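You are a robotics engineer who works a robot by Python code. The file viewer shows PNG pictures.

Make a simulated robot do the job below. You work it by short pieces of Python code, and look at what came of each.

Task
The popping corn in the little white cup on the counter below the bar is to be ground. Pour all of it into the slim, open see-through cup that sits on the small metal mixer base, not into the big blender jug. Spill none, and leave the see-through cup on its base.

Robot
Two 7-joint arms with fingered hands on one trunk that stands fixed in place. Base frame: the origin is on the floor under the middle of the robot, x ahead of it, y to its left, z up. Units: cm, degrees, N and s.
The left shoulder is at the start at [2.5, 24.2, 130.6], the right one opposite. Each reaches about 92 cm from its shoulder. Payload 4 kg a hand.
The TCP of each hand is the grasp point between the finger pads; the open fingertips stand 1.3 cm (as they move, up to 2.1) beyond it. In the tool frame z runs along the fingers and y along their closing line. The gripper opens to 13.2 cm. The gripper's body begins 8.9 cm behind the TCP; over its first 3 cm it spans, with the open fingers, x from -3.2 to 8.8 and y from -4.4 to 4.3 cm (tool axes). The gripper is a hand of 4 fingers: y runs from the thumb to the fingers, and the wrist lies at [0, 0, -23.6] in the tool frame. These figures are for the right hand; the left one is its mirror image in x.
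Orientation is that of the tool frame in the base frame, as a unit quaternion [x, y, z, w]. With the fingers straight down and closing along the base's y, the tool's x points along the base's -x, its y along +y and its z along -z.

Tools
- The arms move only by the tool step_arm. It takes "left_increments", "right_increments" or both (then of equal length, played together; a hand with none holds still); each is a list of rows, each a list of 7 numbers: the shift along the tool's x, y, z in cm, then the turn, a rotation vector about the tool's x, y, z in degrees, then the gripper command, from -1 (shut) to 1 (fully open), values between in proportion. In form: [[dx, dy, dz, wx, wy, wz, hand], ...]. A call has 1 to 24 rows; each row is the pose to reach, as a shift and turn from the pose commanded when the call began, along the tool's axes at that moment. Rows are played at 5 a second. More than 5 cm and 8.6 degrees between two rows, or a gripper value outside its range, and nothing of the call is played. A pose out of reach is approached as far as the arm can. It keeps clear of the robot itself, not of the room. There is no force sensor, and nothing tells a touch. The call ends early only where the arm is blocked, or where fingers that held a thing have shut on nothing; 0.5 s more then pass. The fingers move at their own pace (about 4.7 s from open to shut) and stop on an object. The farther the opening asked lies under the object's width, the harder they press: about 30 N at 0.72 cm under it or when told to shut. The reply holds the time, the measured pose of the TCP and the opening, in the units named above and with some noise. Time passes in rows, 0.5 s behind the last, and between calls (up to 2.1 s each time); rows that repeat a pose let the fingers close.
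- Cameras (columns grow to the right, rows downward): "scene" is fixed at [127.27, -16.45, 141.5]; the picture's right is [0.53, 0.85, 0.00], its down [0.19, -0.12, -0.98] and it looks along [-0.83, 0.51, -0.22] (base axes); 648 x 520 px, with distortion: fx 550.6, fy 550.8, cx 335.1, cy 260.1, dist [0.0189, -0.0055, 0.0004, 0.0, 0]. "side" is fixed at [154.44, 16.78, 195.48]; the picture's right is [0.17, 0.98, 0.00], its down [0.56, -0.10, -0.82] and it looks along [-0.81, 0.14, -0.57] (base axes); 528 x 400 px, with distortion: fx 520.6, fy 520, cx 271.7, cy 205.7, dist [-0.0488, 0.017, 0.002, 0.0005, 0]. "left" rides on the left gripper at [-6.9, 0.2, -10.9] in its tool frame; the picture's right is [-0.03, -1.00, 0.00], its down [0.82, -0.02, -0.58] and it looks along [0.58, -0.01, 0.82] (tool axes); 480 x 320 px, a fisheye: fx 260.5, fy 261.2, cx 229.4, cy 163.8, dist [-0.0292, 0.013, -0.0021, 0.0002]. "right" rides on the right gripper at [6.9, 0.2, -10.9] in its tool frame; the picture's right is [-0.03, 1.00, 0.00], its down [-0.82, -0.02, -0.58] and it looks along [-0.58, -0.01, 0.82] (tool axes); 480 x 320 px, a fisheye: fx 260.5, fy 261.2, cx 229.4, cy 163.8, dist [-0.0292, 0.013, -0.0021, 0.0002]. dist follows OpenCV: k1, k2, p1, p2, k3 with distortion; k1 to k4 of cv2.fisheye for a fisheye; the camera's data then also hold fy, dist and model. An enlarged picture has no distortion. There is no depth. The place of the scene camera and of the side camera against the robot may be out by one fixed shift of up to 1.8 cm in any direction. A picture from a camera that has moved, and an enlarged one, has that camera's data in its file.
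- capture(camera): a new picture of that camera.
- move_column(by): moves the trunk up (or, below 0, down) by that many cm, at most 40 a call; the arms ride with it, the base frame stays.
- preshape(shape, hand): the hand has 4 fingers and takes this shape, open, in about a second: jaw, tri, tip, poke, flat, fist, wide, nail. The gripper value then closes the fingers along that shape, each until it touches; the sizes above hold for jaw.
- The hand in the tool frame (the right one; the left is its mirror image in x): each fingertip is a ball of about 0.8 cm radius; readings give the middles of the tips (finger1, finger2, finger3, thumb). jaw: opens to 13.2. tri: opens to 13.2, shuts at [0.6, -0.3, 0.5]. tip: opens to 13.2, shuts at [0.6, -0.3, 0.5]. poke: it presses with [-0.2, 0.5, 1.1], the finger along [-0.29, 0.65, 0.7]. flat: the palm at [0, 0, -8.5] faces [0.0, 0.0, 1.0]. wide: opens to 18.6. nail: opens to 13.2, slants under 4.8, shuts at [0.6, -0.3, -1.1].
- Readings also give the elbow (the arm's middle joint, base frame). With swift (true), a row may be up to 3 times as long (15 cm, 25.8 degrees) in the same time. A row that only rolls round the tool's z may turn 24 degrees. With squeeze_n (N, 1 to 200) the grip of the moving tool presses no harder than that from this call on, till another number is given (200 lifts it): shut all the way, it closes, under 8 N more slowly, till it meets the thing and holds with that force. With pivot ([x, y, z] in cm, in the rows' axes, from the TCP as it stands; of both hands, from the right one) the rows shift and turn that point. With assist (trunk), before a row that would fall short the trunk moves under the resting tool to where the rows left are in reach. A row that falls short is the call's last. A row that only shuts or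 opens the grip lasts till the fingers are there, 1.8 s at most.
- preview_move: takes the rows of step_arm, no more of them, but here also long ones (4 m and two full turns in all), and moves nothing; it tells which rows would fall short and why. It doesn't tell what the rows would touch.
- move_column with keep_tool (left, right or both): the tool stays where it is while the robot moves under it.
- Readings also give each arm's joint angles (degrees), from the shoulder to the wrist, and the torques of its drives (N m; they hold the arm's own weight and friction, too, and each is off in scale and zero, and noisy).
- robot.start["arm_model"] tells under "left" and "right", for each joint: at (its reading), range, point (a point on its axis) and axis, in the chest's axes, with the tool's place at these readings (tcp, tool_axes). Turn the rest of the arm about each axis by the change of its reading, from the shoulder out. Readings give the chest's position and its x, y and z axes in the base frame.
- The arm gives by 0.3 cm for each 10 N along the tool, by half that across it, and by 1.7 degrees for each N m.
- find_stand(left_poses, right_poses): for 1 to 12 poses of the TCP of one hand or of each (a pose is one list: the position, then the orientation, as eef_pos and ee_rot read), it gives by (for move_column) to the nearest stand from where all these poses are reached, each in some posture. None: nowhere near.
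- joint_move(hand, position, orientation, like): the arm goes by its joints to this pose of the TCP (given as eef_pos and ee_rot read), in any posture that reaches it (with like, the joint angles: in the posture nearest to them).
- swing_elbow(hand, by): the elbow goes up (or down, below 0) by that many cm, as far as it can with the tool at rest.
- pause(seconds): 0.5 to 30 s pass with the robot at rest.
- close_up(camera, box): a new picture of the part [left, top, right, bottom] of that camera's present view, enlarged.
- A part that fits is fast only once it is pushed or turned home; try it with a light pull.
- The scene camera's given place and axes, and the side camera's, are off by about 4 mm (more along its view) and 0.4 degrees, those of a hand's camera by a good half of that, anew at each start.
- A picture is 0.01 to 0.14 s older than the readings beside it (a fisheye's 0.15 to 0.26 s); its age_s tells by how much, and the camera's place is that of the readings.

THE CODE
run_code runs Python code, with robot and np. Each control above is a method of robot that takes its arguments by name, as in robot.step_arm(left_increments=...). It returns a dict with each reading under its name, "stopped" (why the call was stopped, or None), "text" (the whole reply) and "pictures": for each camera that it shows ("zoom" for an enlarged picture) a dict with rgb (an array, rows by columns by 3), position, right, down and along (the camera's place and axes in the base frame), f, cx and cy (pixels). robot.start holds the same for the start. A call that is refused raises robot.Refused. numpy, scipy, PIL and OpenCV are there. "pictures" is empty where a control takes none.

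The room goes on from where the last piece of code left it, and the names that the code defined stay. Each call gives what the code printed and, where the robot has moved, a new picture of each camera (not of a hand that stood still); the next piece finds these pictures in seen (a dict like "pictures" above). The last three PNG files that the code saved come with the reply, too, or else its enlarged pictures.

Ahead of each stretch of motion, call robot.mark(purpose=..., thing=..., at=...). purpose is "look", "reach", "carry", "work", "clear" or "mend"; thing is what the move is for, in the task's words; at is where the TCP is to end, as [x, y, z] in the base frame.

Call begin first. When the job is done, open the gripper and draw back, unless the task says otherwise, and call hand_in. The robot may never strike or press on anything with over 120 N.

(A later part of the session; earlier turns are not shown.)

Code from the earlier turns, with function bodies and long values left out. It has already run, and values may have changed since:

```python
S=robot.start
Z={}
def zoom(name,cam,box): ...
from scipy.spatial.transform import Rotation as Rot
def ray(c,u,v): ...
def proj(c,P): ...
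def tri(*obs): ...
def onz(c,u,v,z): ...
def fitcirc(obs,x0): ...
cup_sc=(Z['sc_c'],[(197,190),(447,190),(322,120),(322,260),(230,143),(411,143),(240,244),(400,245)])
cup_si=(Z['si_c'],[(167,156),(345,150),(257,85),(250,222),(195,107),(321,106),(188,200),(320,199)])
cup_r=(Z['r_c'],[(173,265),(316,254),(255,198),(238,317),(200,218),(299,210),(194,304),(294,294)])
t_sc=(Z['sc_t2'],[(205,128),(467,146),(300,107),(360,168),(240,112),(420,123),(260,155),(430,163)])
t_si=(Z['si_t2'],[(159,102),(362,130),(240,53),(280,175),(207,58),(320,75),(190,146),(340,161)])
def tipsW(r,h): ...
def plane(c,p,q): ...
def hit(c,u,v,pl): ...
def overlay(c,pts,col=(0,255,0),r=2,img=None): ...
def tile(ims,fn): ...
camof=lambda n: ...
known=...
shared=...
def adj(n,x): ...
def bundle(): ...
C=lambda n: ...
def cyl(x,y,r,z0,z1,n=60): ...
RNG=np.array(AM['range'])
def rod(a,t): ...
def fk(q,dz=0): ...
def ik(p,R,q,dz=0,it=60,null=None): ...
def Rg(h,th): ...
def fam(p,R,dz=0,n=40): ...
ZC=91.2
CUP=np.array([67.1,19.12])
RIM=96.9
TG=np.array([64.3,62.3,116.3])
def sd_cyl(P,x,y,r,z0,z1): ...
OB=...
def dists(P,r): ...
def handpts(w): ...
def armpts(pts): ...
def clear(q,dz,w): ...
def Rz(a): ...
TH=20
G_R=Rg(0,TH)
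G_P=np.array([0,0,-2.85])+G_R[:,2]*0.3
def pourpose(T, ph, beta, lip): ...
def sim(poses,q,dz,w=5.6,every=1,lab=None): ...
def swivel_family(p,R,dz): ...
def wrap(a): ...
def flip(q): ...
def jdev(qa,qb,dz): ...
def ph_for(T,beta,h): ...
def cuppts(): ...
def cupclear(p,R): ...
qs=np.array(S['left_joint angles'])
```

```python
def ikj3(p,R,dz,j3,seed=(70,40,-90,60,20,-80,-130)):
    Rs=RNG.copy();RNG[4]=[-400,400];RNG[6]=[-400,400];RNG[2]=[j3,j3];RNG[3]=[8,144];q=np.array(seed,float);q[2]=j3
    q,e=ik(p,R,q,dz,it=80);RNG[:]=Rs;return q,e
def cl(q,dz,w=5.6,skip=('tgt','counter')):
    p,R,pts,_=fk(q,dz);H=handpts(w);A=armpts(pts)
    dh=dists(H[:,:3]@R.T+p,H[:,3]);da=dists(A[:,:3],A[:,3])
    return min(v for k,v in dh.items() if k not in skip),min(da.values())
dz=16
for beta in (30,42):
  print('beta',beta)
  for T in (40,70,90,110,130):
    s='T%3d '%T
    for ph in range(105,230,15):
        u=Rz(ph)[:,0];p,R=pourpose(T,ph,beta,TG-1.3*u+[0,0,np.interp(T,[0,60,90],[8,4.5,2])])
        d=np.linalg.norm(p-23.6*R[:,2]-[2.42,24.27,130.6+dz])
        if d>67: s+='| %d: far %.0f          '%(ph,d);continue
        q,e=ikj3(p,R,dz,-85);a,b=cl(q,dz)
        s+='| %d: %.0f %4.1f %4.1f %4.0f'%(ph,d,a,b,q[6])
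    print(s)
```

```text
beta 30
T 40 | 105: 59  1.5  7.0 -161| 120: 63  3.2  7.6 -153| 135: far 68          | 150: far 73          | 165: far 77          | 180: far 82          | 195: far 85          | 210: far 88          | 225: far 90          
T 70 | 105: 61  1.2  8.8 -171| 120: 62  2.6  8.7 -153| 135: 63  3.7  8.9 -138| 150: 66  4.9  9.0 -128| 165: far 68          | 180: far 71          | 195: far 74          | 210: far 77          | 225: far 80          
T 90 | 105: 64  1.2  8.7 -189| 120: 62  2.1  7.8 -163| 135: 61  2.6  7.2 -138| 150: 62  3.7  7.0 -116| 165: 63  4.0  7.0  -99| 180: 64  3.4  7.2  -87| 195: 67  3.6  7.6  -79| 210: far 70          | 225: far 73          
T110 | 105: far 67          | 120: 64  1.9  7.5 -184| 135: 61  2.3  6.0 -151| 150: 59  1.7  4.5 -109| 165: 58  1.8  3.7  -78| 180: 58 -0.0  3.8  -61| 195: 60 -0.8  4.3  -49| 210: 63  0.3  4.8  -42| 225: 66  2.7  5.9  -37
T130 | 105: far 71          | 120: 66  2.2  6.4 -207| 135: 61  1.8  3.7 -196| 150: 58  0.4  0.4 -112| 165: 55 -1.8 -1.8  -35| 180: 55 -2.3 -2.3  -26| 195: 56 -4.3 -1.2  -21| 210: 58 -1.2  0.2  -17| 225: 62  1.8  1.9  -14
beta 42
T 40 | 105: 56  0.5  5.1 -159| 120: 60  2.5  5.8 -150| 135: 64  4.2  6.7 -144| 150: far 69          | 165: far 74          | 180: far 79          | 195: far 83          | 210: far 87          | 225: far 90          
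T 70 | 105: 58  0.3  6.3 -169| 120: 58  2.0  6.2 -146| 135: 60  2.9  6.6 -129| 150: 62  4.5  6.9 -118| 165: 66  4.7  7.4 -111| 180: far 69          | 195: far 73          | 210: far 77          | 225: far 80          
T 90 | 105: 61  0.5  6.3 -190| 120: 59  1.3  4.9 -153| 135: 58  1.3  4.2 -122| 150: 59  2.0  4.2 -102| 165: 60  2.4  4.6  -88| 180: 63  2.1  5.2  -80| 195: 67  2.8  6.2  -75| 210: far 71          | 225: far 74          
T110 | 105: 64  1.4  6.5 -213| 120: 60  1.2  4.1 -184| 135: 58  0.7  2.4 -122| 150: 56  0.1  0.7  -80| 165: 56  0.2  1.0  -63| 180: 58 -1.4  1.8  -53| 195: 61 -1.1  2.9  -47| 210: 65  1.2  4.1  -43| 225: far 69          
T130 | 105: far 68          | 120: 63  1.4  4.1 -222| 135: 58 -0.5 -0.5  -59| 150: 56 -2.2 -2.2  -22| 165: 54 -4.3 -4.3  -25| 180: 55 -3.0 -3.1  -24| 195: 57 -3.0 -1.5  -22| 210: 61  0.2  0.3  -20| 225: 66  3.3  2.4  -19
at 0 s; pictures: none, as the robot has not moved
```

```python
TH=18;DZ=16;H0=8
G_R=Rg(0,TH);G_P=np.array([0,0,-2.75])+G_R[:,2]*0.3
Rgr=Rg(H0,TH);Pgr=np.r_[CUP,RIM]+Rz(H0)@G_P
Rpre=Rg(4,32);Ppre=Pgr-12*Rpre[:,2]+[0,0,3]
qpre,e=ikj3(Ppre,Rpre,DZ,-122,seed=(74,42,-120,100,-6,-69,-156));print(Ppre,qpre,e,jdev(qs,qpre,DZ))
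for t in np.linspace(0,1,11):
    q=qs+(qpre-qs)*t;p,R,pts,_=fk(q,DZ);print('%.1f'%t,p,R[:,2],'el',pts[3],'wr',pts[5],clear(q,DZ,13.2))
BETA=28;PH=136
def lipat(T):return TG-1.3*Rz(PH)[:,0]+[0,0,np.interp(T,[30,60,90,110],[8,4.2,1.8,1.4])]
Ts=np.arange(30,131,5)
poses=[pourpose(T,np.interp(T,[30,65],[115,PH]),BETA,lipat(T)) for T in Ts]
q=sim([(Pgr,Rgr)],qpre,DZ)
q=sim(poses,[78,35,-105,55,30,-85,-150],DZ,every=2,lab=['%d %s'%(T,cupclear(*p)) for T,p in zip(Ts,poses)])
def pose7(p,R):return [float(v) for v in np.r_[p,Rot.from_matrix(R).as_quat()]]
print(robot.find_stand(left_poses=[pose7(Pgr,Rgr)]+[pose7(*p) for p in poses[::3]])['text'])
```

```text
[ 57.2  18.4 103.4] [  73.7   34.8 -122.   103.6   -3.2  -69.5 -150.7] 7.934173573184934e-05 (np.float64(20.37196969987807), np.float64(103.41483613885674))
0.0 [ 35.2  37.9 159.3] [ 0.  0. -1.] el [  5.5  47.7 173.1] wr [ 35.2  37.9 182.9] hand knob 30.1 blender 31.6 | arm bowls 39.8
0.1 [ 39.5  41.8 154.9] [ 0.2 -0.3 -0.9] el [  2.9  52.5 168.2] wr [ 34.4  48.9 176.8] hand knob 22.8 blender 24.5 | arm lamp 36.8
0.2 [ 44.2  44.8 150.3] [ 0.4 -0.5 -0.7] el [  1.7  56.1 162.2] wr [ 34.   56.8 167.9] hand knob 15.7 blender 17.9 | arm knob 35.0
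0.3 [ 49.2  46.8 144.8] [ 0.6 -0.6 -0.5] el [  2.   58.5 155.8] wr [ 34.6  60.5 157.4] hand knob 9.1 blender 11.3 | arm knob 25.4
0.4 [ 54.2  46.9 138.2] [ 0.8 -0.6 -0.4] el [  3.8  59.6 149.5] wr [ 36.4  60.  146.6] hand knob 3.4 blender 4.2 | arm knob 14.9
0.5 [ 58.7  44.3 130.6] [ 0.8 -0.5 -0.3] el [  7.   59.4 143.8] wr [ 38.8  55.5 137. ] hand blender -0.3 knob -0.2 | arm knob 4.2
0.6 [ 61.9  39.  122.6] [ 0.9 -0.4 -0.3] el [ 11.3  57.8 139.2] wr [ 41.   48.  129.3] hand knob -2.9 blender -2.9 | arm knob -2.9
0.7 [ 63.   31.9 115.3] [ 0.9 -0.3 -0.4] el [ 16.4  55.1 136. ] wr [ 42.2  39.  123.8] hand blender -0.3 knob 4.2 | arm blender -0.9
0.8 [ 62.1  25.  109.2] [ 0.9 -0.2 -0.5] el [ 21.6  51.5 134.4] wr [ 41.7  29.9 120.1] hand blender 8.7 counter 11.2 | arm blender 4.2
0.9 [ 59.7  20.1 105. ] [ 0.8 -0.1 -0.5] el [ 26.6  47.2 134.4] wr [ 39.9  22.3 117.7] hand counter 8.6 tall 14.4 | arm blender 6.1
1.0 [ 57.2  18.5 103.4] [ 0.8  0.1 -0.5] el [ 31.   42.3 135.9] wr [ 37.2  17.1 115.9] hand counter 9.5 tall 16.2 | arm blender 7.2
0 [  58.   16. -120.   57.  -20.  -59. -134.] e0.00 el [ 30.6  31.6 126.3] wr [ 45.1  16.  101.4] hand counter 0.1 tall 19.2 | arm counter 4.7
30 cup tgt 3.2 handle 8.3 [  86.   41.  -94.   54.   44.  -84. -156.] e0.00 el [ 30.9  45.3 143.9] wr [ 63.1  41.3 139.5] hand tgt 3.7 handle 3.8 | arm knob 8.5
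40 cup tgt 2.8 bar 7.9 [  86.   41.  -89.   48.   50.  -82. -153.] e0.00 el [ 31.1  45.  143.9] wr [ 63.7  43.7 141. ] hand tgt 3.3 handle 4.0 | arm knob 8.9
50 cup tgt 2.7 bar 7.3 [  85.   41.  -85.   45.   54.  -80. -150.] e0.00 el [ 30.9  45.3 143.7] wr [ 63.6  46.3 141.9] hand tgt 3.0 handle 4.0 | arm knob 9.0
60 cup tgt 2.5 bar 6.7 [  83.   43.  -81.   45.   58.  -76. -144.] e0.00 el [ 30.   46.4 143.4] wr [ 62.7  48.9 142.3] hand tgt 2.8 handle 4.1 | arm knob 8.8
70 cup tgt 2.5 bar 6.4 [  81.   48.  -77.   50.   62.  -72. -140.] e0.00 el [ 27.9  48.7 142.9] wr [ 60.5  51.5 142.5] hand tgt 2.2 handle 3.9 | arm knob 8.5
80 cup tgt 2.3 bar 6.5 [  78.   54.  -73.   56.   67.  -65. -138.] e0.00 el [ 25.   51.3 142.2] wr [ 57.7  54.2 141.9] hand tgt 1.6 handle 3.2 | arm knob 7.9
90 cup tgt 1.8 bar 6.3 [  73.   59.  -70.   60.   73.  -57. -138.] e0.00 el [ 22.2  53.3 141.4] wr [ 54.8  57.  140.7] hand tgt 1.0 handle 2.7 | arm knob 6.9
100 cup tgt 1.6 bar 6.2 [  68.   64.  -66.   62.   82.  -49. -140.] e0.00 el [ 19.6  54.8 140.7] wr [ 52.   59.7 139.4] hand tgt 1.1 handle 2.4 | arm knob 6.5
110 cup tgt 1.4 bar 6.2 [  62.   67.  -62.   64.   93.  -41. -146.] e0.00 el [ 17.4  55.8 140. ] wr [ 49.4  62.2 137.4] hand tgt 1.1 handle 2.3 | arm blender 6.1
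120 cup tgt 1.4 bar 6.1 [  54.   69.  -56.   63.  109.  -34. -157.] e0.00 el [ 15.6  56.4 139. ] wr [ 47.1  64.4 135. ] hand tgt 1.3 handle 2.2 | arm blender 4.7
130 cup tgt 1.4 bar 6.1 [  44.   69.  -46.   61.  127.  -32. -172.] e0.00 el [ 14.3  56.4 137.2] wr [ 45.1  66.4 132.1] hand tgt 1.4 handle 1.9 | arm blender 3.7
by: None
at 0 s; pictures: scene, side
```

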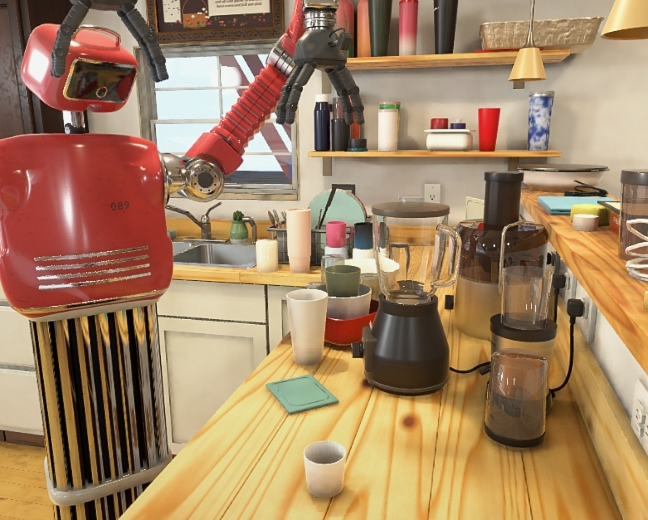

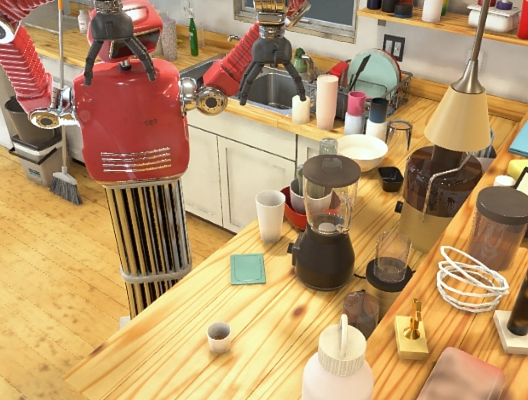

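```python
r=robot.find_stand(left_poses=[pose7(Pgr,Rgr)]);print('grasp',r)
for T,p in list(zip(Ts,poses))[::2]:
    d=np.linalg.norm(p[0]-23.6*p[1][:,2]-[2.42,24.27,130.6+DZ])
    print(T,round(d,1),robot.find_stand(left_poses=[pose7(*p)])['text'])
```

```text
grasp {'stopped': None, 'text': 'by: 0.0', 'by': 0.0, 'pictures': {}}
30 63.5 by: 0.0
40 64.6 by: 10.0
50 65.2 by: None
60 65.2 by: None
70 64.3 by: 10.0
80 63.0 by: 10.0
90 62.1 by: 0.0
100 61.4 by: 0.0
110 61.1 by: 0.0
120 61.2 by: 0.0
130 61.7 by: 0.0
at 0 s; pictures: scene, side
```

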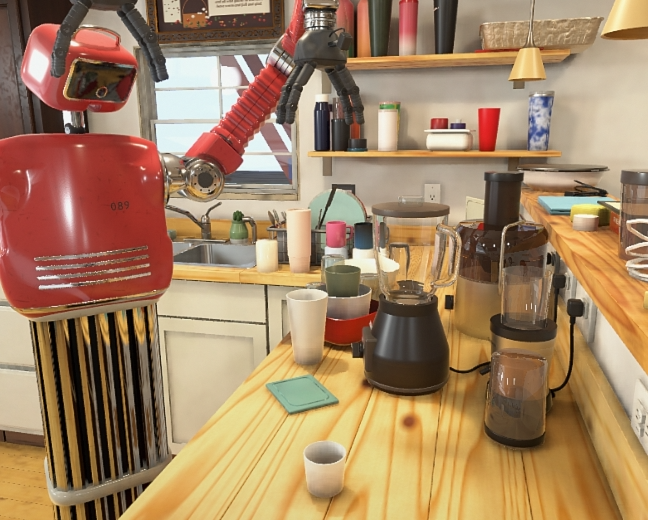

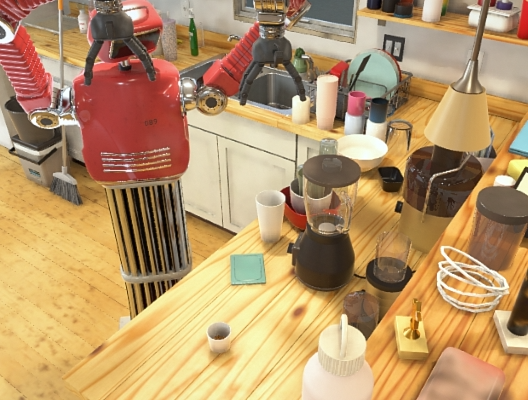

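```python
DZ=15
res=[]
for x,y,z in((52,25,135),(56,25,135),(56,22,130),(58,22,125),(50,22,130),(50,20,125),(60,25,135)):
  for h,th in((0,45),(0,30),(-10,45),(0,60)):
    for j3 in(-115,-130):
        p=np.array([x,y,z],float);R=Rg(h,th)
        q,e=ikj3(p,R,DZ,j3,seed=(100,50,-120,100,20,-70,-150))
        c=min(min(cl(qs+(q-qs)*t,DZ,13.2)) for t in np.linspace(0,1,21))
        print((x,y,z,h,th),np.round(q),'%.3f'%e,np.round(jdev(qs,q,DZ),1),round(c,1))
```

```text
(52, 25, 135, 0, 45) [ 123.   61. -115.  132.   60.  -69. -191.] 0.000 [ 17.4 135. ] 13.2
(52, 25, 135, 0, 45) [ 136.   56. -130.  132.   61.  -61. -187.] 0.000 [ 16.3 135. ] 13.2
(52, 25, 135, 0, 30) [ 116.   64. -115.  140.   34.  -71. -180.] 0.000 [ 13.6 135. ] 12.8
(52, 25, 135, 0, 30) [ 129.   60. -130.  140.   33.  -66. -173.] 0.000 [ 12.6 135. ] 12.8
(52, 25, 135, -10, 45) [ 123.   66. -115.  131.   63.  -61. -206.] 0.000 [ 16.8 135. ] 13.3
(52, 25, 135, -10, 45) [ 136.   62. -130.  131.   64.  -54. -202.] 0.000 [ 15.7 135. ] 13.3
(52, 25, 135, 0, 60) [ 126.   55. -115.  121.   82.  -71. -204.] 0.000 [ 21.6 135. ] 13.3
(52, 25, 135, 0, 60) [ 138.   51. -130.  121.   86.  -62. -203.] 0.000 [ 20.3 135. ] 13.3
(56, 25, 135, 0, 45) [ 122.   57. -115.  124.   60.  -65. -194.] 0.000 [ 18. 135.] 14.2
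(56, 25, 135, 0, 45) [ 134.   53. -130.  124.   62.  -57. -190.] 0.000 [ 16.2 135. ] 14.2
(56, 25, 135, 0, 30) [ 115.   61. -115.  132.   34.  -66. -181.] 0.000 [ 13.9 135. ] 13.5
(56, 25, 135, 0, 30) [ 128.   57. -130.  132.   34.  -62. -174.] 0.000 [ 12.2 135. ] 13.5
(56, 25, 135, -10, 45) [ 122.   61. -115.  123.   64.  -57. -208.] 0.000 [ 17.6 135. ] 14.3
(56, 25, 135, -10, 45) [ 134.   57. -130.  123.   65.  -50. -204.] 0.000 [ 15.9 135. ] 14.3
(56, 25, 135, 0, 60) [ 124.   52. -115.  113.   83.  -68. -208.] 0.000 [ 22.8 135. ] 14.5
(56, 25, 135, 0, 60) [ 135.   47. -130.  113.   88.  -59. -207.] 0.000 [ 20.8 135. ] 14.5
(56, 22, 130, 0, 45) [ 114.   52. -115.  125.   52.  -66. -186.] 0.000 [ 17.3 130. ] 14.3
(56, 22, 130, 0, 45) [ 126.   47. -130.  125.   53.  -58. -179.] 0.000 [ 15.4 130. ] 14.3
(56, 22, 130, 0, 30) [ 106.   55. -115.  132.   25.  -70. -174.] 0.000 [ 14. 130.] 13.9
(56, 22, 130, 0, 30) [ 119.   50. -130.  132.   25.  -66. -164.] 0.000 [ 12.2 130. ] 13.6
(56, 22, 130, -10, 45) [ 114.   57. -115.  125.   54.  -57. -199.] 0.000 [ 16.5 130. ] 14.3
(56, 22, 130, -10, 45) [ 126.   53. -130.  125.   54.  -50. -192.] 0.000 [ 14.7 130. ] 14.3
(56, 22, 130, 0, 60) [ 118.   48. -115.  114.   76.  -66. -200.] 0.000 [ 21.7 130. ] 14.7
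(56, 22, 130, 0, 60) [ 129.   43. -130.  114.   80.  -56. -198.] 0.000 [ 19.7 130. ] 14.7
(58, 22, 125, 0, 45) [ 106.   51. -115.  121.   44.  -63. -184.] 0.000 [ 17. 125.] 11.9
(58, 22, 125, 0, 45) [ 118.   46. -130.  121.   45.  -56. -176.] 0.000 [ 14.6 125. ] 11.6
(58, 22, 125, 0, 30) [  98.   53. -115.  126.   18.  -67. -172.] 0.000 [ 14.2 125. ] 9.9
(58, 22, 125, 0, 30) [ 111.   48. -130.  126.   18.  -64. -161.] 0.000 [ 12.3 125. ] 9.7
(58, 22, 125, -10, 45) [ 106.   55. -115.  120.   46.  -54. -196.] 0.000 [ 16.1 125. ] 11.6
(58, 22, 125, -10, 45) [ 118.   50. -130.  120.   46.  -47. -188.] 0.000 [ 13.8 125. ] 11.3
(58, 22, 125, 0, 60) [ 110.   46. -115.  111.   70.  -63. -199.] 0.000 [ 21.4 125. ] 12.4
(58, 22, 125, 0, 60) [ 122.   41. -130.  111.   74.  -53. -196.] 0.000 [ 19. 125.] 11.9
(50, 22, 130, 0, 45) [ 115.   57. -115.  137.   50.  -72. -181.] 0.000 [ 16.6 130. ] 13.3
(50, 22, 130, 0, 45) [ 128.   52. -130.  137.   50.  -64. -174.] 0.000 [ 16. 130.] 13.3
(50, 22, 130, 0, 30) [ 106.   59. -115.  143.   23.  -78. -172.] 0.000 [ 13.7 130. ] 12.9
(50, 22, 130, 0, 30) [ 119.   54. -130.  143.   23.  -74. -163.] 0.000 [ 12.9 130. ] 12.9
(50, 22, 130, -10, 45) [ 115.   62. -115.  136.   51.  -62. -194.] 0.000 [ 15.6 130. ] 12.9
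(50, 22, 130, -10, 45) [ 128.   58. -130.  136.   51.  -56. -188.] 0.000 [ 14.8 130. ] 12.9
(50, 22, 130, 0, 60) [ 120.   53. -115.  127.   74.  -70. -193.] 0.000 [ 20.3 130. ] 13.6
(50, 22, 130, 0, 60) [ 133.   48. -130.  127.   77.  -60. -191.] 0.000 [ 19.4 130. ] 13.6
(50, 20, 125, 0, 45) [ 106.   53. -115.  136.   40.  -73. -175.] 0.000 [ 16.5 125. ] 14.4
(50, 20, 125, 0, 45) [ 119.   47. -130.  136.   41.  -66. -166.] 0.000 [ 15.6 125. ] 14.3
(50, 20, 125, 0, 30) [  96.   54. -115.  141.   14.  -81. -167.] 0.000 [ 14.4 125. ] 11.8
(50, 20, 125, 0, 30) [ 109.   48. -130.  141.   15.  -78. -157.] 0.000 [ 13.3 125. ] 11.8
(50, 20, 125, -10, 45) [ 106.   58. -115.  136.   41.  -63. -187.] 0.000 [ 15.3 125. ] 14.0
(50, 20, 125, -10, 45) [ 119.   54. -130.  136.   39.  -57. -179.] 0.000 [ 14.3 125. ] 14.0
(50, 20, 125, 0, 60) [ 112.   50. -115.  127.   65.  -69. -187.] 0.000 [ 19.9 125. ] 14.5
(50, 20, 125, 0, 60) [ 125.   44. -130.  127.   68.  -59. -182.] 0.000 [ 18.9 125. ] 14.5
(60, 25, 135, 0, 45) [ 120.   53. -115.  116.   62.  -62. -198.] 0.000 [ 18.7 135. ] 15.6
(60, 25, 135, 0, 45) [ 131.   49. -130.  116.   64.  -54. -193.] 0.000 [ 16.2 135. ] 15.6
(60, 25, 135, 0, 30) [ 114.   57. -115.  125.   35.  -62. -183.] 0.000 [ 14.2 135. ] 14.9
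(60, 25, 135, 0, 30) [ 126.   53. -130.  125.   35.  -57. -175.] 0.000 [ 12. 135.] 14.9
(60, 25, 135, -10, 45) [ 120.   57. -115.  115.   66.  -54. -212.] 0.000 [ 18.5 135. ] 15.9
(60, 25, 135, -10, 45) [ 131.   53. -130.  115.   68.  -46. -207.] 0.000 [ 16.2 135. ] 15.9
(60, 25, 135, 0, 60) [ 122.   47. -115.  104.   84.  -66. -213.] 0.000 [ 24. 135.] 12.1
(60, 25, 135, 0, 60) [ 132.   43. -130.  104.   91.  -57. -212.] 0.000 [ 21.5 135. ] 15.3
at 0 s; pictures: none, as the robot has not moved
```

```python
P1=np.array([55.5,19,122.]);R1=Rg(3,28)
q1,e=ikj3(P1,R1,DZ,-127,seed=(100,50,-120,100,20,-70,-150))
c=min(min(cl(qs+(q1-qs)*t,DZ,13.2)) for t in np.linspace(0,1,41))
print(q1,e,jdev(qs,q1,DZ),c)
assert c>7
def show(r):
    print(r['stopped'],r['time'],r['left_eef_pos'],r['left_ee_rot'],'w',r['left_width'],'q',r['left_joint angles'],'el',r['left_elbow'],'chest',r.get('chest position'))
robot.mark(purpose='reach',thing='little white cup',at=[float(v) for v in Pgr])
r=robot.move_column(by=DZ);print(r['text'])
assert abs(r['chest position'][2]-145.5)<1 and np.abs(np.array(r['left_joint angles'])-qs).max()<5
r=robot.joint_move(hand='left',position=pose7(P1,R1)[:3],orientation=pose7(P1,R1)[3:],like=[float(v) for v in q1]);print(r['text'])
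```

```text
[ 102.    42.2 -127.   128.5   12.3  -77.2 -154.9] 7.918380345072344e-05 (np.float64(14.423691595711315), np.float64(121.99836569918477)) 8.185165372666203
time: 2.4
left_eef_pos: [35.37, 38.0, 158.08]
left_ee_rot: [0.001, 1.0, -0.001, 0.0]
left_width: 13.17
left_shape: jaw
left_fingertips: [[-1.83, 7.29, 0.53], [1.8, 7.43, 0.47], [1.77, -7.36, 0.55], [-1.76, -7.43, 0.44]]
left_joint angles: [-2.6, 134.9, 28.3, 93.6, -41.7, 104.4, -67.0]
left_joint torques: [8.09, 9.63, 5.58, -4.82, 0.09, 0.07, -0.11]
left_elbow: [6.14, 48.12, 171.63]
right_eef_pos: [32.54, 2.19, 164.74]
right_ee_rot: [-0.001, 1.0, -0.001, -0.001]
right_width: 13.18
right_shape: jaw
right_fingertips: [[1.82, 7.4, 0.5], [-1.75, 7.41, 0.51], [-1.8, -7.33, 0.5], [1.79, -7.41, 0.52]]
right_joint angles: [147.9, 7.4, -95.2, 71.5, -34.7, 108.9, 161.2]
right_joint torques: [12.64, 1.89, 4.84, -5.7, 0.25, 0.26, -0.12]
right_elbow: [20.8, -25.64, 175.75]
trunk travel left (down, up): [-68.2, 7.3]
chest position: [0.11, 0.03, 145.48]
chest axes: [[1.0, -0.0002, -0.0023], [0.0002, 1.0, -0.0002], [0.0023, 0.0002, 1.0]]
time: 9.8
left_eef_pos: [55.52, 19.0, 122.04]
left_ee_rot: [-0.023, 0.856, 0.011, 0.516]
left_width: 13.17
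left_shape: jaw
left_fingertips: [[-1.83, 7.29, 0.53], [1.8, 7.43, 0.47], [1.77, -7.36, 0.55], [-1.76, -7.43, 0.44]]
left_joint angles: [100.3, 42.7, -125.9, 128.1, 12.2, -76.8, -155.5]
left_joint torques: [17.27, -0.27, 7.07, 0.8, -0.69, -0.29, -0.07]
left_elbow: [29.45, 46.43, 149.16]
right_eef_pos: [32.65, 2.34, 164.77]
right_ee_rot: [-0.001, 1.0, -0.001, -0.001]
right_width: 13.18
right_shape: jaw
right_fingertips: [[1.82, 7.4, 0.5], [-1.75, 7.41, 0.51], [-1.8, -7.33, 0.5], [1.79, -7.41, 0.52]]
right_joint angles: [148.0, 7.4, -95.2, 71.5, -34.7, 108.9, 161.2]
right_joint torques: [12.01, 2.29, 4.74, -5.45, 0.19, 0.15, -0.08]
right_elbow: [20.8, -25.64, 175.75]
trunk travel left (down, up): [-68.2, 7.3]
chest position: [0.1, -0.0, 145.53]
chest axes: [[1.0, 0.0, -0.0022], [0.0, 1.0, 0.0], [0.0022, 0.0, 1.0]]
at 10 s; pictures: scene, right, left, side
```

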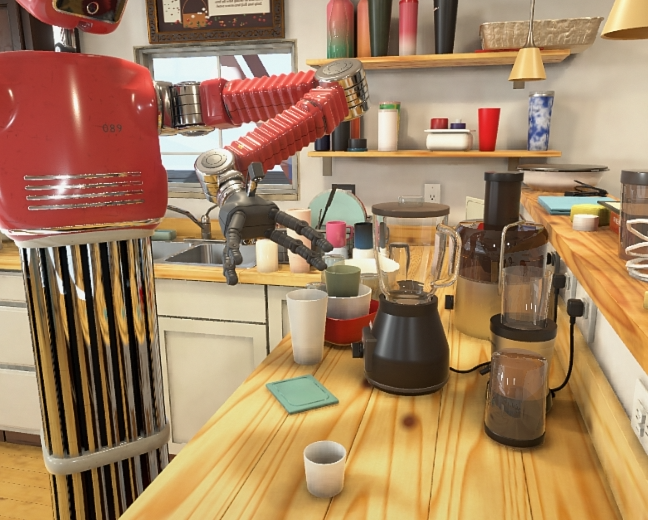

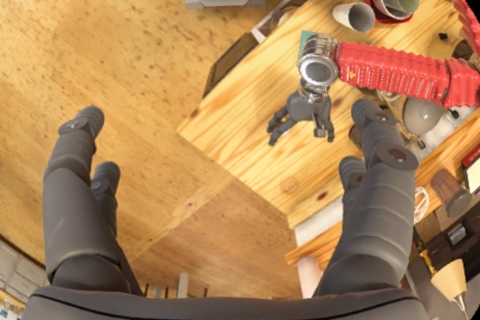

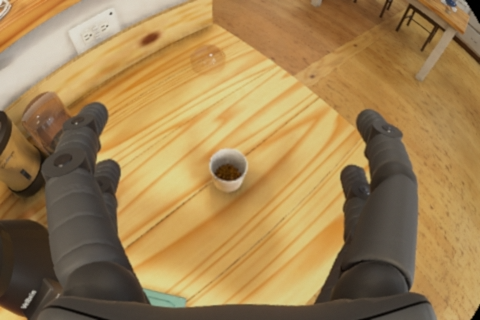

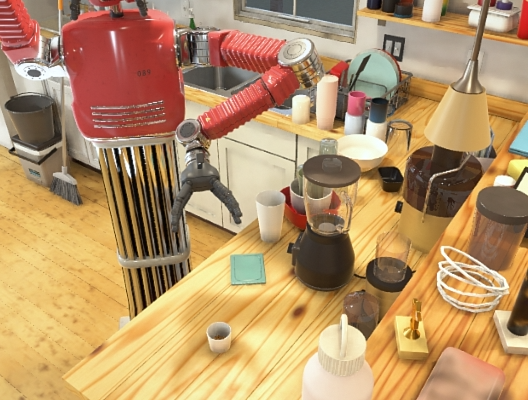

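```python
last=r
CH_R=np.array(r['chest axes']).T;CH_P=np.array(r['chest position']);DZ=0
print(fk(r['left_joint angles'])[0])
def zoom(name,cam,box):
    z=robot.close_up(camera=cam,box=box)['pictures']['zoom'];Z[name]=z;return z
zoom('l_c1','left',[190,132,270,212])
zoom('sc_h1','scene',[205,190,345,300]);zoom('si_h1','side',[160,165,255,240])
T1=tipsW(r,'left')
tile([overlay(C('l_c1'),np.vstack([cyl(*CUP,3,RIM,RIM,24),cyl(*CUP,2.55,91.5,91.5,24)]),r=1)],'a.png')
tile([overlay(C('sc_h1'),T1),overlay(C('si_h1'),T1)],'b.png')
print(proj(C('sc_h1'),T1),proj(C('si_h1'),T1))
```

```text
[ 55.4  19.  122.2]
[[568.6 273.2]
 [543.9 357.1]
 [138.8 424.1]
 [153.8 331.8]] [[431.2 263.3]
 [430.2 298. ]
 [ 98.2 343.3]
 [ 91.5 306.3]]
at 10 s; pictures: a.png, b.png
```

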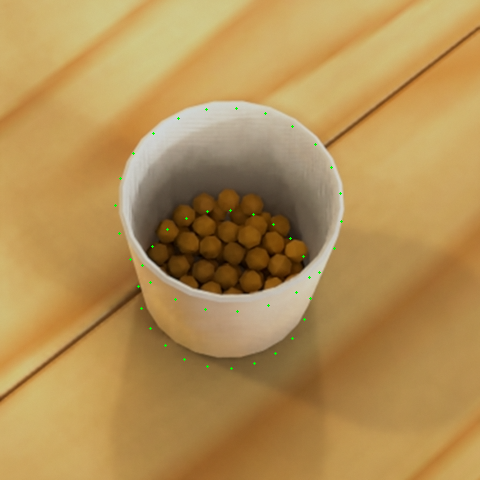

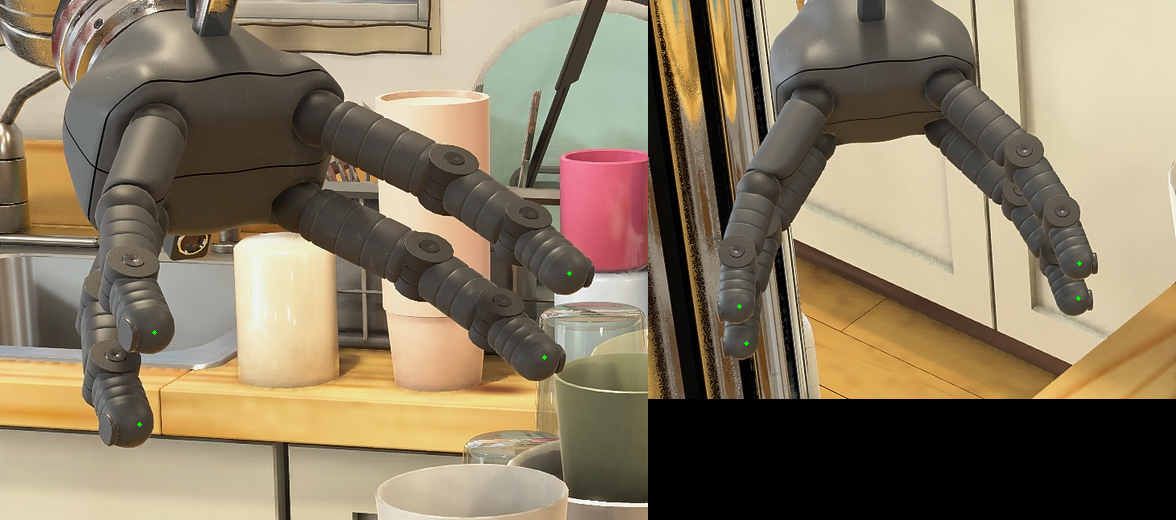

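```python
known+=[('sc_h1',T1[0],(564,270)),('sc_h1',T1[1],(538,355)),('sc_h1',T1[2],(130,424)),('sc_h1',T1[3],(148,329)),
('si_h1',T1[0],(1078-648,263)),('si_h1',T1[1],(1075-648,299)),('si_h1',T1[2],(741-648,343)),('si_h1',T1[3],(737-648,306))]
shared['cup'].append(('l_c1',(231,195)))
np.set_printoptions(precision=2,suppress=True,linewidth=170)
X=bundle()
cup_l=[(120,200),(341,200),(228,101),(230,300),(150,130),(312,132),(152,273),(310,271)]
print('cup',fitcirc([(C('sc_c'),cup_sc[1]),(C('si_c'),cup_si[1]),(C('r_c'),cup_r[1]),(C('l_c1'),cup_l)],[67,19,97,3]))
print('bottom',fitcirc([(C('sc_c'),[(222,398),(245,428),(285,445),(325,450),(372,441),(410,420),(429,393)]),(C('si_c'),[(192,275),(210,297),(235,310),(265,313),(305,300),(330,278)]),(C('r_c'),[(168,185),(185,160),(220,146),(250,149),(273,168)]),(C('l_c1'),[(230,357),(175,339),(285,336),(150,310)])],[67,19,91,2.8]))
print('target',fitcirc([(C('sc_t2'),t_sc[1]),(C('si_t2'),t_si[1])],[65,62,117,4]))
# plank seam gives the counter height
pl=plane(C('l_c1'),(0,397),(479,29))
print('seam',hit(C('sc_c'),537,0,pl),hit(C('sc_c'),339,519,pl),hit(C('si_c'),527,50,pl),hit(C('si_c'),183,398,pl))
```

```text
shift [-0.25  1.02 -1.21] 
 [[ 0.1   0.07  0.12 -0.28 -0.37  0.41]
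 [-0.07  0.01 -0.04 -0.09 -0.37 -0.02]
 [-0.03  0.07 -0.08 -0.06 -0.05  0.08]
 [-0.13  0.02 -0.11  0.1  -0.07 -0.06]] maxres 1.3695238967679644
m0 [34.76 26.24 92.39]
m1 [34.55 35.   92.06]
m2 [47.14 33.92 92.07]
m3 [46.28 24.31 92.13]
cup [67.25 19.22 96.95]
tall [ 26.71  38.86 106.54]
tgt [ 64.32  62.41 116.37]
cup (array([67.26, 19.22, 96.95,  2.98]), np.float64(0.14115457996327416))
bottom (array([67.26, 19.19, 91.7 ,  2.52]), np.float64(0.06798957198515322))
target (array([ 64.26,  62.44, 116.36,   4.12]), np.float64(0.12265800106102083))
seam [54.55 34.09 91.51] [71.31 17.2  91.28] [59.11 29.53 91.36] [72.49 15.97 91.34]
at 10 s; pictures: none, as the robot has not moved
```

```python
CUP=np.array([67.26,19.21]);RIM=96.95;ZC=91.35;TG=np.array([64.28,62.42,116.36])
G_P=np.array([0,0,-2.5])+G_R[:,2]*0.0
Pgr=np.r_[CUP,RIM]+Rz(H0)@G_P
cmdP,cmdR=P1.copy(),R1.copy()
gv=lambda w:float(np.clip(w/13.2*2-1,-1,1))
def rows_for(poses,g):
    g=np.broadcast_to(g,len(poses))
    return [[float(v) for v in np.r_[cmdR.T@(p-cmdP),np.degrees(Rot.from_matrix(cmdR.T@R).as_rotvec()),gi]] for (p,R),gi in zip(poses,g)]
def steps(poses):
    a=[(cmdP,cmdR)]+list(poses)
    return np.array([[np.linalg.norm(a[i+1][0]-a[i][0]),np.degrees(Rot.from_matrix(a[i][1].T@a[i+1][1]).magnitude())] for i in range(len(poses))])
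def prev(poses,g):
    t=robot.preview_move(left_increments=rows_for(poses,g))['text'];print('max step',steps(poses).max(0),t.split('\n')[0]);return t
def go(poses,g,**kw):
    global cmdP,cmdR,last
    r=robot.step_arm(left_increments=rows_for(poses,g),**kw);last=r
    cmdP,cmdR=poses[-1][0].copy(),poses[-1][1].copy();show(r)
    print('err',np.array(r['left_eef_pos'])-cmdP,np.degrees(Rot.from_matrix(Rot.from_quat(r['left_ee_rot']).as_matrix()@cmdR.T).as_rotvec()),clear(np.array(r['left_joint angles']),0,r['left_width']))
    return r
def ease(n):
    t=np.arange(1,n+1)/n;return t*t*(3-2*t)
def slerp(Ra,Rb,s):return Ra@Rot.from_rotvec(Rot.from_matrix(Ra.T@Rb).as_rotvec()*s).as_matrix()
def bez(pts,s):
    pts=[np.array(p,float) for p in pts]
    while len(pts)>1:pts=[a*(1-s)+b*s for a,b in zip(pts[:-1],pts[1:])]
    return pts[0]
Ppre=Pgr-5.5*Rgr[:,2]+[0,0,1.0]
path=[(bez([P1,[56.5,18,102],Ppre],s),slerp(R1,Rgr,s)) for s in ease(14)]
sim(path,last['left_joint angles'],0,w=9,every=4)
t=prev(path,np.linspace(1,gv(8.6),14))
if 'fall short: row' not in t:
    r=go(path,np.linspace(1,gv(8.6),14));print(r['text'])
```

```text
0 [  99.   42. -126.  127.   11.  -77. -155.] e0.00 el [ 29.84  46.12 148.37] wr [ 34.67  17.85 132.47] hand blender 18.4 knob 22.8 | arm blender 15.3
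4 [  86.   35. -129.  116.   -2.  -79. -146.] e0.00 el [ 31.99  42.79 141.48] wr [ 35.14  16.87 121.65] hand counter 17.5 tall 18.7 | arm blender 10.2
8 [  72.   26. -130.   94.  -11.  -76. -137.] e0.00 el [ 32.54  37.76 133.59] wr [ 37.29  15.8  109.71] hand counter 7.1 tall 15.5 | arm blender 7.2
12 [  66.   21. -130.   79.  -13.  -73. -133.] e0.00 el [ 32.18  34.64 130.11] wr [ 39.68  15.37 104.66] hand counter 3.2 tall 16.7 | arm counter 7.8
13 [  66.   21. -130.   78.  -14.  -73. -133.] e0.00 el [ 32.16  34.48 129.96] wr [ 39.82  15.36 104.46] hand counter 3.0 tall 16.8 | arm counter 7.6
max step [3.07 1.19] every row is in reach
None 13.0 [62.17, 18.55, 97.1] [-0.054, 0.806, 0.041, 0.587] w 8.43 q [63.7, 22.5, -125.5, 78.9, -16.1, -72.3, -136.0] el [31.35, 35.54, 129.21] chest [0.11, -0.01, 145.49]
err [ 0.09  0.07 -0.05] [ 0.17 -0.12 -0.22] hand counter 3.2 tall 16.7 | arm counter 7.7
time: 13.0
left_eef_pos: [62.17, 18.55, 97.1]
left_ee_rot: [-0.054, 0.806, 0.041, 0.587]
left_width: 8.43
left_shape: jaw
left_fingertips: [[-1.77, 4.97, 0.64], [1.79, 5.02, 0.57], [1.74, -4.91, 0.6], [-1.87, -5.16, 0.49]]
left_joint angles: [63.7, 22.5, -125.5, 78.9, -16.1, -72.3, -136.0]
left_joint torques: [18.48, 0.88, 5.14, 1.12, -0.57, -0.57, -0.05]
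left_elbow: [31.35, 35.54, 129.21]
right_eef_pos: [32.66, 2.32, 164.77]
right_ee_rot: [-0.001, 1.0, -0.001, -0.001]
right_width: 13.18
right_shape: jaw
right_fingertips: [[1.82, 7.4, 0.5], [-1.75, 7.41, 0.51], [-1.8, -7.33, 0.5], [1.79, -7.41, 0.52]]
right_joint angles: [148.0, 7.3, -95.2, 71.3, -34.7, 108.9, 161.2]
right_joint torques: [12.02, 2.2, 4.76, -5.26, 0.17, 0.14, -0.08]
right_elbow: [20.8, -25.64, 175.75]
left joints allow a turn about the tool's z of: [50.0, -360.0]
trunk travel left (down, up): [-68.2, 7.3]
chest position: [0.11, -0.01, 145.49]
chest axes: [[1.0, 0.0, -0.0023], [0.0, 1.0, 0.0001], [0.0023, -0.0001, 1.0]]
at 13 s; pictures: scene, left, side
```

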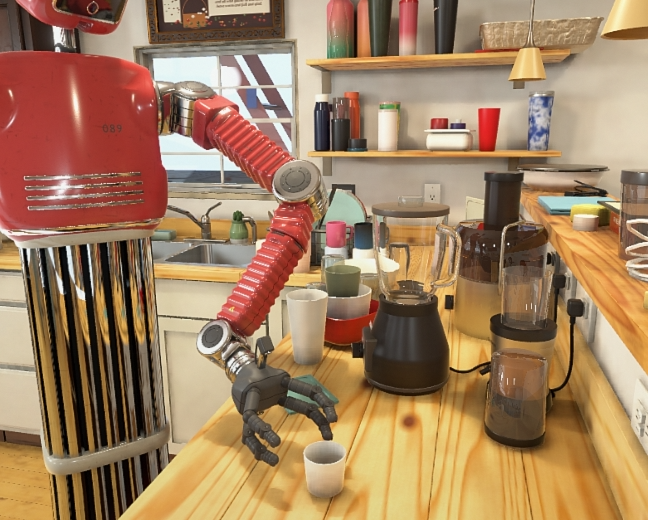

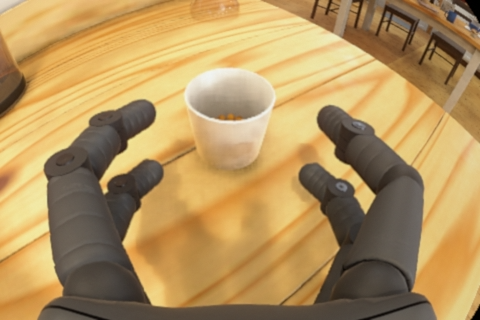

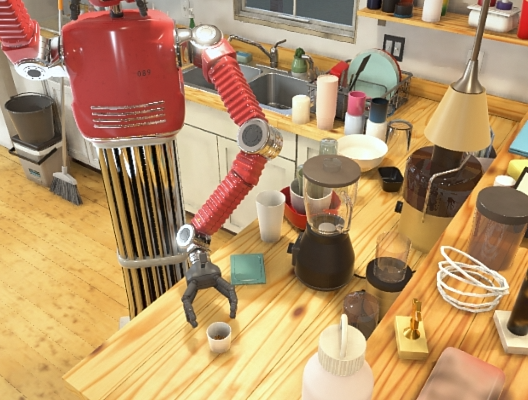

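```python
zoom('l_c2','left',[170,55,290,175]);zoom('si_h2','side',[170,265,260,360]);zoom('r_h2','right',[265,90,325,155])
Pc=np.vstack([cyl(*CUP,2.98,RIM,RIM,24),cyl(*CUP,2.52,91.5,91.5,24)])
H=handpts(8.43);Hw=H[:,:3]@cmdR.T+cmdP
tile([overlay(C('l_c2'),Pc,r=1),overlay(C('si_h2'),np.vstack([Pc,Hw]),r=1),overlay(C('r_h2'),np.vstack([Pc,Hw]),r=1)],'a.png')
```

```text
at 13 s; pictures: a.png
```

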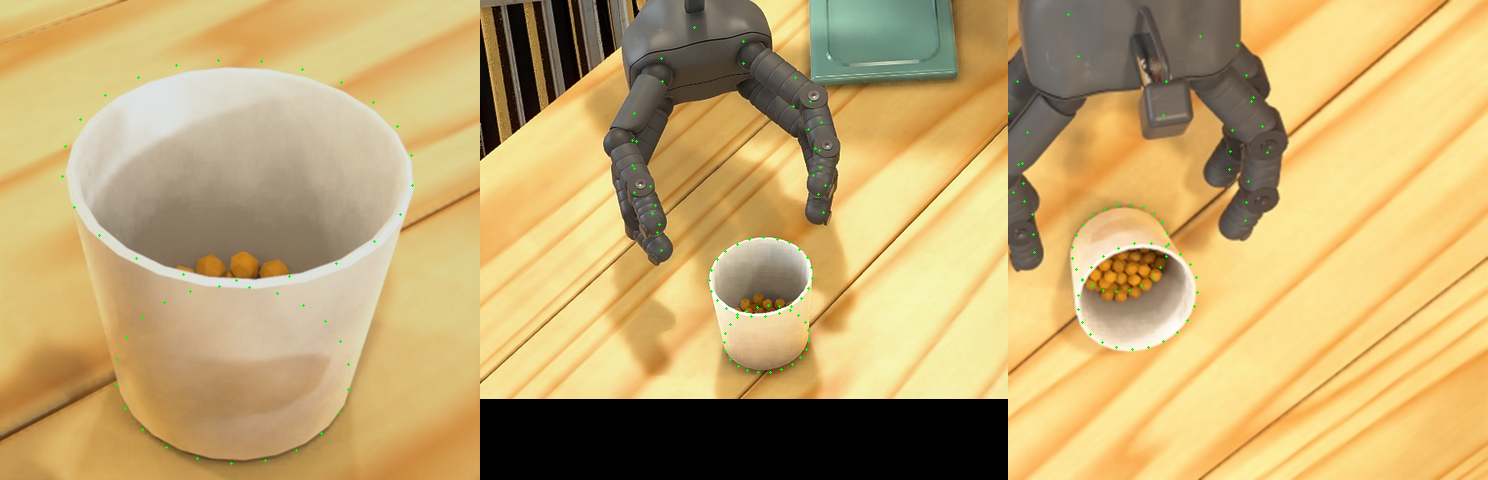

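```python
def handpts(w):
    L=[]
    for sx in(-1.8,1.8):
        for sy in(-1,1):
            y=w/2+0.8;k=np.interp(w,[5,8.4,13.2],[6.1,6.6,6.2]);m=np.interp(w,[5,8.4,13.2],[4.5,5.9,7.1])
            L+=[[sx,sy*y,0.55,0.85],[sx,sy*(y+m)/2,-0.6,0.9],[sx,sy*m,-1.7,1.2],[sx,sy*(m+k)/2,-3.1,1.1],[sx,sy*k,-4.6,1.35],[sx,sy*(k+3.3)/2,-6.8,1.2]]
            L+=[[sx*0.8,sy*2.6,-10.5,2.4]]
    L+=[[0,0,-13,4],[0,0,-16,3.6],[0,0,-19,4],[0,0,-23.6,5.5],[-7.2,0,-11.5,2],[-7.5,0,-13.5,2]]
    return np.array(L)
CUP=np.array([67.24,19.16])
G_P=np.array([0,0,-2.65])-G_R[:,2]*0.35
Pgr=np.r_[CUP,RIM]+Rz(H0)@G_P;print(Pgr)
robot.mark(purpose='reach',thing='little white cup',at=[float(v) for v in Pgr])
path=[(Ppre+(Pgr-Ppre)*s,Rgr) for s in ease(6)]+[(Pgr,Rgr)]
g=list(np.linspace(gv(8.6),gv(7.6),6))+[-1]
r=go(path,g,squeeze_n=12);print(r['text'])
```

```text
[66.91 19.11 94.41]
None 16.4 [66.84, 19.15, 94.45] [-0.054, 0.806, 0.041, 0.587] w 4.64 q [60.5, 16.9, -124.5, 61.4, -16.6, -61.4, -132.8] el [31.33, 32.12, 126.89] chest [0.11, -0.0, 145.49]
err [-0.07  0.04  0.04] [ 0.17 -0.12 -0.22] hand counter 0.4 tall 18.9 | arm counter 5.0
time: 16.4
left_eef_pos: [66.84, 19.15, 94.45]
left_ee_rot: [-0.054, 0.806, 0.041, 0.587]
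left_width: 4.64
left_shape: jaw
left_fingertips: [[-1.75, 3.33, 0.52], [1.8, 2.98, 0.48], [1.87, -2.76, 0.51], [-1.78, -3.11, 0.52]]
left_joint angles: [60.5, 16.9, -124.5, 61.4, -16.6, -61.4, -132.8]
left_joint torques: [19.87, 0.13, 4.62, -0.33, -0.6, -0.69, -0.01]
left_elbow: [31.33, 32.12, 126.89]
right_eef_pos: [32.67, 2.34, 164.76]
right_ee_rot: [-0.001, 1.0, -0.001, -0.001]
right_width: 13.18
right_shape: jaw
right_fingertips: [[1.82, 7.4, 0.5], [-1.75, 7.41, 0.51], [-1.8, -7.33, 0.5], [1.79, -7.41, 0.52]]
right_joint angles: [148.0, 7.3, -95.2, 71.4, -34.7, 108.9, 161.2]
right_joint torques: [12.04, 2.25, 4.77, -5.44, 0.17, 0.16, -0.09]
right_elbow: [20.8, -25.64, 175.75]
left joints allow a turn about the tool's z of: [50.0, -360.0]
trunk travel left (down, up): [-68.2, 7.3]
chest position: [0.11, -0.0, 145.49]
chest axes: [[1.0, 0.0, -0.0023], [0.0, 1.0, 0.0], [0.0023, 0.0, 1.0]]
at 17 s; pictures: scene, left, side
```

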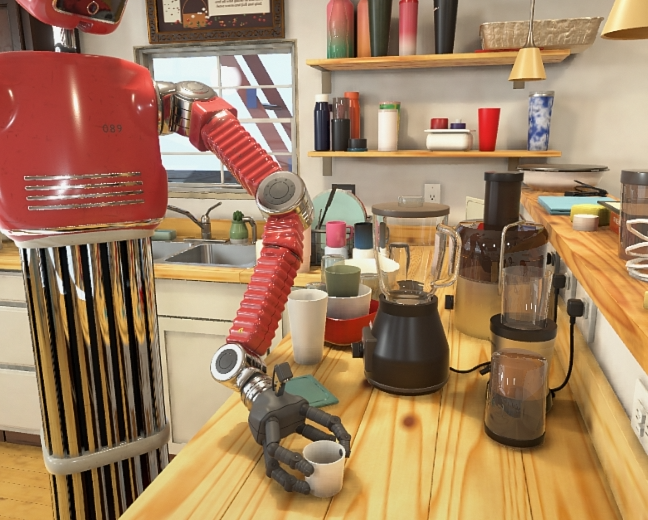

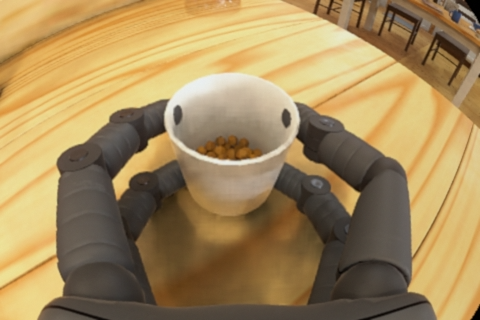

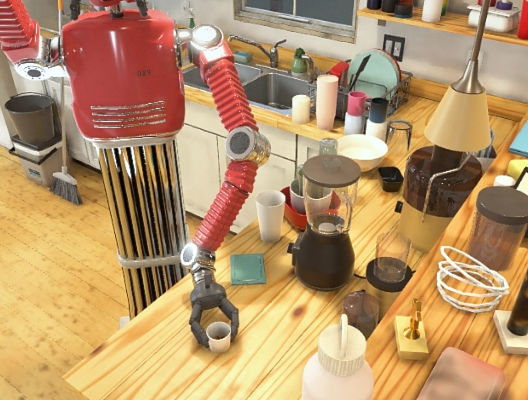

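```python
zoom('l_c3','left',[140,55,320,235]);zoom('sc_c3','scene',[270,410,380,510])
def cupW(p,R):
    Rc=R@G_R.T;th=np.linspace(0,2*np.pi,24,endpoint=False)
    P=np.vstack([np.stack([r*np.cos(th),r*np.sin(th),z+0*th],1) for r,z in((2.98,0),(2.52,-5.45))])
    return (P-G_P)@Rc.T+p
def meas(r):return np.array(r['left_eef_pos']),Rot.from_quat(r['left_ee_rot']).as_matrix()
tile([overlay(C('l_c3'),cupW(*meas(last)),r=1),overlay(C('sc_c3'),cupW(*meas(last)),r=1)],'a.png')
BETA=27;PH=134
def phT(T):return np.interp(T,[0,30,50,70,80],[109,112,119,130,PH])
def lipat(T):return TG-1.3*Rz(phT(T))[:,0]+[0,0,np.interp(T,[0,30,60,90,110],[9,8,4.2,1.8,1.4])]
def PP(T):return pourpose(T,phT(T),BETA,lipat(T))
pe,Re=PP(0);print(pe)
def carry(s):
    return bez([Pgr,Pgr+[0,0,14],[68,24,126],[66,44,125],pe],s),Rg(H0+(109-BETA-H0)*(np.clip((s-0.1)/0.9,0,1)),TH)
path=[carry(s) for s in ease(24)]
q=sim(path,last['left_joint angles'],0,w=4.8,every=2,lab=['%s %s'%(p[0],cupclear(*p)) for p in path])
Ts=np.arange(0,131,5);poses=[PP(T) for T in Ts]
q=sim(poses,q,0,w=4.8,every=2,lab=['%d d%.1f %s'%(T,np.linalg.norm(p[0]-23.6*p[1][:,2]-[2.05,24.23,145.6]),cupclear(*p)) for T,p in zip(Ts,poses)])
prev(path,-1);prev(path[3::4]+poses[2::2],-1);
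```

```text
[ 65.63  58.02 122.82]
[66.91 19.11 94.69] cup counter 0.2 inv 26.3 [  61.   17. -124.   62.  -16.  -61. -133.] e0.00 el [ 31.28  32.16 127.2 ] wr [ 44.65  15.99 102.  ] hand counter 0.6 tall 18.9 | arm counter 5.2
[66.92 19.17 96.85] cup counter 2.3 inv 26.2 [  63.   19. -124.   67.  -15.  -63. -135.] e0.00 el [ 31.82  33.51 128.76] wr [ 44.66  16.04 104.16] hand counter 2.8 tall 18.9 | arm counter 7.3
[ 66.97  19.53 100.84] cup counter 6.3 inv 25.9 [  68.   23. -123.   76.  -12.  -66. -139.] e0.00 el [ 32.51  35.56 131.45] wr [ 44.77  16.02 108.15] hand counter 6.8 tall 19.0 | arm blender 7.7
[ 67.06  20.65 106.13] cup counter 11.6 inv 24.9 [  72.   25. -120.   83.   -4.  -75. -144.] e0.00 el [ 33.28  36.49 134.13] wr [ 45.53  14.2  113.44] hand counter 12.0 bbase 20.5 | arm blender 7.9
[ 67.12  23.03 111.87] cup counter 17.4 inv 22.9 [  77.   26. -116.   88.    5.  -84. -149.] e0.00 el [ 33.76  37.51 136.92] wr [ 46.89  13.25 119.18] hand counter 17.8 blender 20.1 | arm blender 8.8
[ 67.09  27.01 117.06] cup inv 20.7 blender 22.1 [  81.   29. -112.   90.   12.  -91. -152.] e0.00 el [ 33.78  38.81 139.4 ] wr [ 48.85  13.88 124.37] hand blender 17.5 bbase 20.6 | arm blender 10.0
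[ 66.9   32.53 120.89] cup blender 18.1 inv 18.4 [  84.   32. -110.   89.   17.  -96. -153.] e0.00 el [ 33.28  40.47 141.22] wr [ 51.29  16.36 128.21] hand blender 13.7 handle 17.2 | arm blender 10.4
[ 66.57  39.04 123.06] cup blender 14.0 handle 14.4 [  85.   35. -108.   85.   21.  -99. -155.] e0.00 el [ 32.47  42.15 142.19] wr [ 53.99  20.42 130.37] hand blender 9.6 handle 12.3 | arm blender 9.9
[ 66.2   45.65 123.78] cup handle 9.8 tgt 10.6 [  86.   37. -107.   78.   23.  -99. -155.] e0.00 el [ 31.78  43.3  142.37] wr [ 56.73  25.27 131.09] hand blender 6.3 handle 7.5 | arm blender 8.6
[ 65.9   51.4  123.62] cup tgt 5.7 handle 7.3 [  85.   38. -107.   70.   25.  -97. -156.] e0.00 el [ 31.56  43.58 142.  ] wr [ 59.24  29.93 130.93] hand handle 3.7 blender 4.7 | arm blender 6.8
[ 65.71  55.55 123.17] cup tgt 3.7 handle 6.9 [  84.   37. -106.   61.   26.  -95. -157.] e0.00 el [ 31.8   43.08 141.38] wr [ 61.22  33.53 130.49] hand handle 1.8 blender 4.5 | arm blender 5.5
[ 65.64  57.74 122.86] cup tgt 3.4 handle 7.3 [  83.   36. -106.   55.   27.  -93. -158.] e0.00 el [ 32.14  42.41 140.89] wr [ 62.35  35.51 130.17] hand handle 1.5 tgt 3.8 | arm blender 4.9
[ 65.63  58.02 122.82] cup tgt 3.4 handle 7.3 [  83.   35. -106.   54.   27.  -93. -158.] e0.00 el [ 32.2   42.29 140.82] wr [ 62.5   35.77 130.13] hand handle 1.5 tgt 3.8 | arm blender 4.8
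0 d63.5 cup tgt 3.4 handle 7.3 [  83.   35. -106.   54.   27.  -93. -158.] e0.00 el [ 32.2   42.29 140.82] wr [ 62.5   35.77 130.13] hand handle 1.5 tgt 3.8 | arm blender 4.8
10 d63.0 cup tgt 3.2 handle 7.4 [  84.   38. -101.   56.   32.  -91. -158.] e0.00 el [ 31.53  43.61 141.93] wr [ 62.56  36.85 133.77] hand handle 1.8 tgt 3.9 | arm blender 6.4
20 d62.6 cup tgt 3.2 handle 7.5 [  85.   41.  -96.   58.   38.  -89. -157.] e0.00 el [ 30.69  44.97 142.8 ] wr [ 62.35  38.56 137.15] hand handle 2.1 tgt 4.2 | arm knob 7.6
30 d62.3 cup tgt 3.3 handle 7.6 [  86.   44.  -92.   59.   43.  -86. -157.] e0.00 el [ 29.69  46.36 143.44] wr [ 61.84  40.82 140.15] hand handle 2.3 tgt 4.6 | arm knob 8.5
40 d63.0 cup tgt 2.8 handle 7.7 [  85.   45.  -87.   56.   49.  -84. -156.] e0.00 el [ 29.3   46.84 143.43] wr [ 61.86  43.43 141.74] hand handle 2.7 tgt 4.2 | arm knob 8.8
50 d63.4 cup tgt 2.7 handle 7.9 [  84.   46.  -83.   54.   54.  -80. -154.] e0.00 el [ 28.59  47.65 143.25] wr [ 61.35  46.35 142.76] hand handle 2.5 tgt 3.9 | arm knob 9.0
60 d63.9 cup tgt 2.5 bar 7.5 [  83.   48.  -79.   52.   59.  -77. -151.] e0.00 el [ 27.97  48.29 142.89] wr [ 60.75  49.28 143.14] hand handle 2.6 tgt 3.6 | arm knob 8.9
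70 d63.8 cup tgt 2.5 bar 6.9 [  81.   50.  -75.   52.   64.  -73. -146.] e0.00 el [ 26.76  49.49 142.46] wr [ 59.43  52.09 143.31] hand handle 2.8 tgt 3.1 | arm knob 8.8
80 d63.2 cup tgt 2.3 bar 6.5 [  78.   54.  -71.   55.   68.  -68. -142.] e0.00 el [ 24.7   51.26 141.74] wr [ 57.28  54.76 142.76] hand tgt 2.5 handle 2.9 | arm knob 8.3
90 d62.3 cup tgt 1.9 bar 6.3 [  73.   59.  -67.   59.   75.  -60. -142.] e0.00 el [ 21.95  53.21 140.84] wr [ 54.42  57.72 141.48] hand tgt 1.9 handle 2.6 | arm knob 7.5
100 d61.8 cup tgt 1.7 bar 6.2 [  68.   64.  -63.   61.   84.  -53. -145.] e0.00 el [ 19.41  54.68 140.11] wr [ 51.66  60.58 140.1 ] hand tgt 1.9 handle 2.4 | arm knob 7.1
110 d61.6 cup tgt 1.5 bar 6.1 [  62.   67.  -59.   62.   96.  -45. -151.] e0.00 el [ 17.2   55.67 139.28] wr [ 49.08  63.25 138.04] hand tgt 1.8 handle 2.3 | arm blender 6.8
120 d61.8 cup tgt 1.5 bar 6.1 [  54.   68.  -53.   61.  111.  -40. -161.] e0.00 el [ 15.47  56.22 138.21] wr [ 46.76  65.65 135.57] hand tgt 1.9 handle 2.2 | arm blender 5.6
130 d62.4 cup tgt 1.5 bar 6.0 [  42.   67.  -37.   58.  122.  -39. -172.] e0.00 el [ 14.32  55.93 135.49] wr [ 44.78  67.7  132.56] hand tgt 1.9 handle 2.0 | arm blender 4.7
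max step [3.45 5.13] every row is in reach
max step [13.55 19.79] every row is in reach
at 21 s; pictures: scene, side, a.png
```

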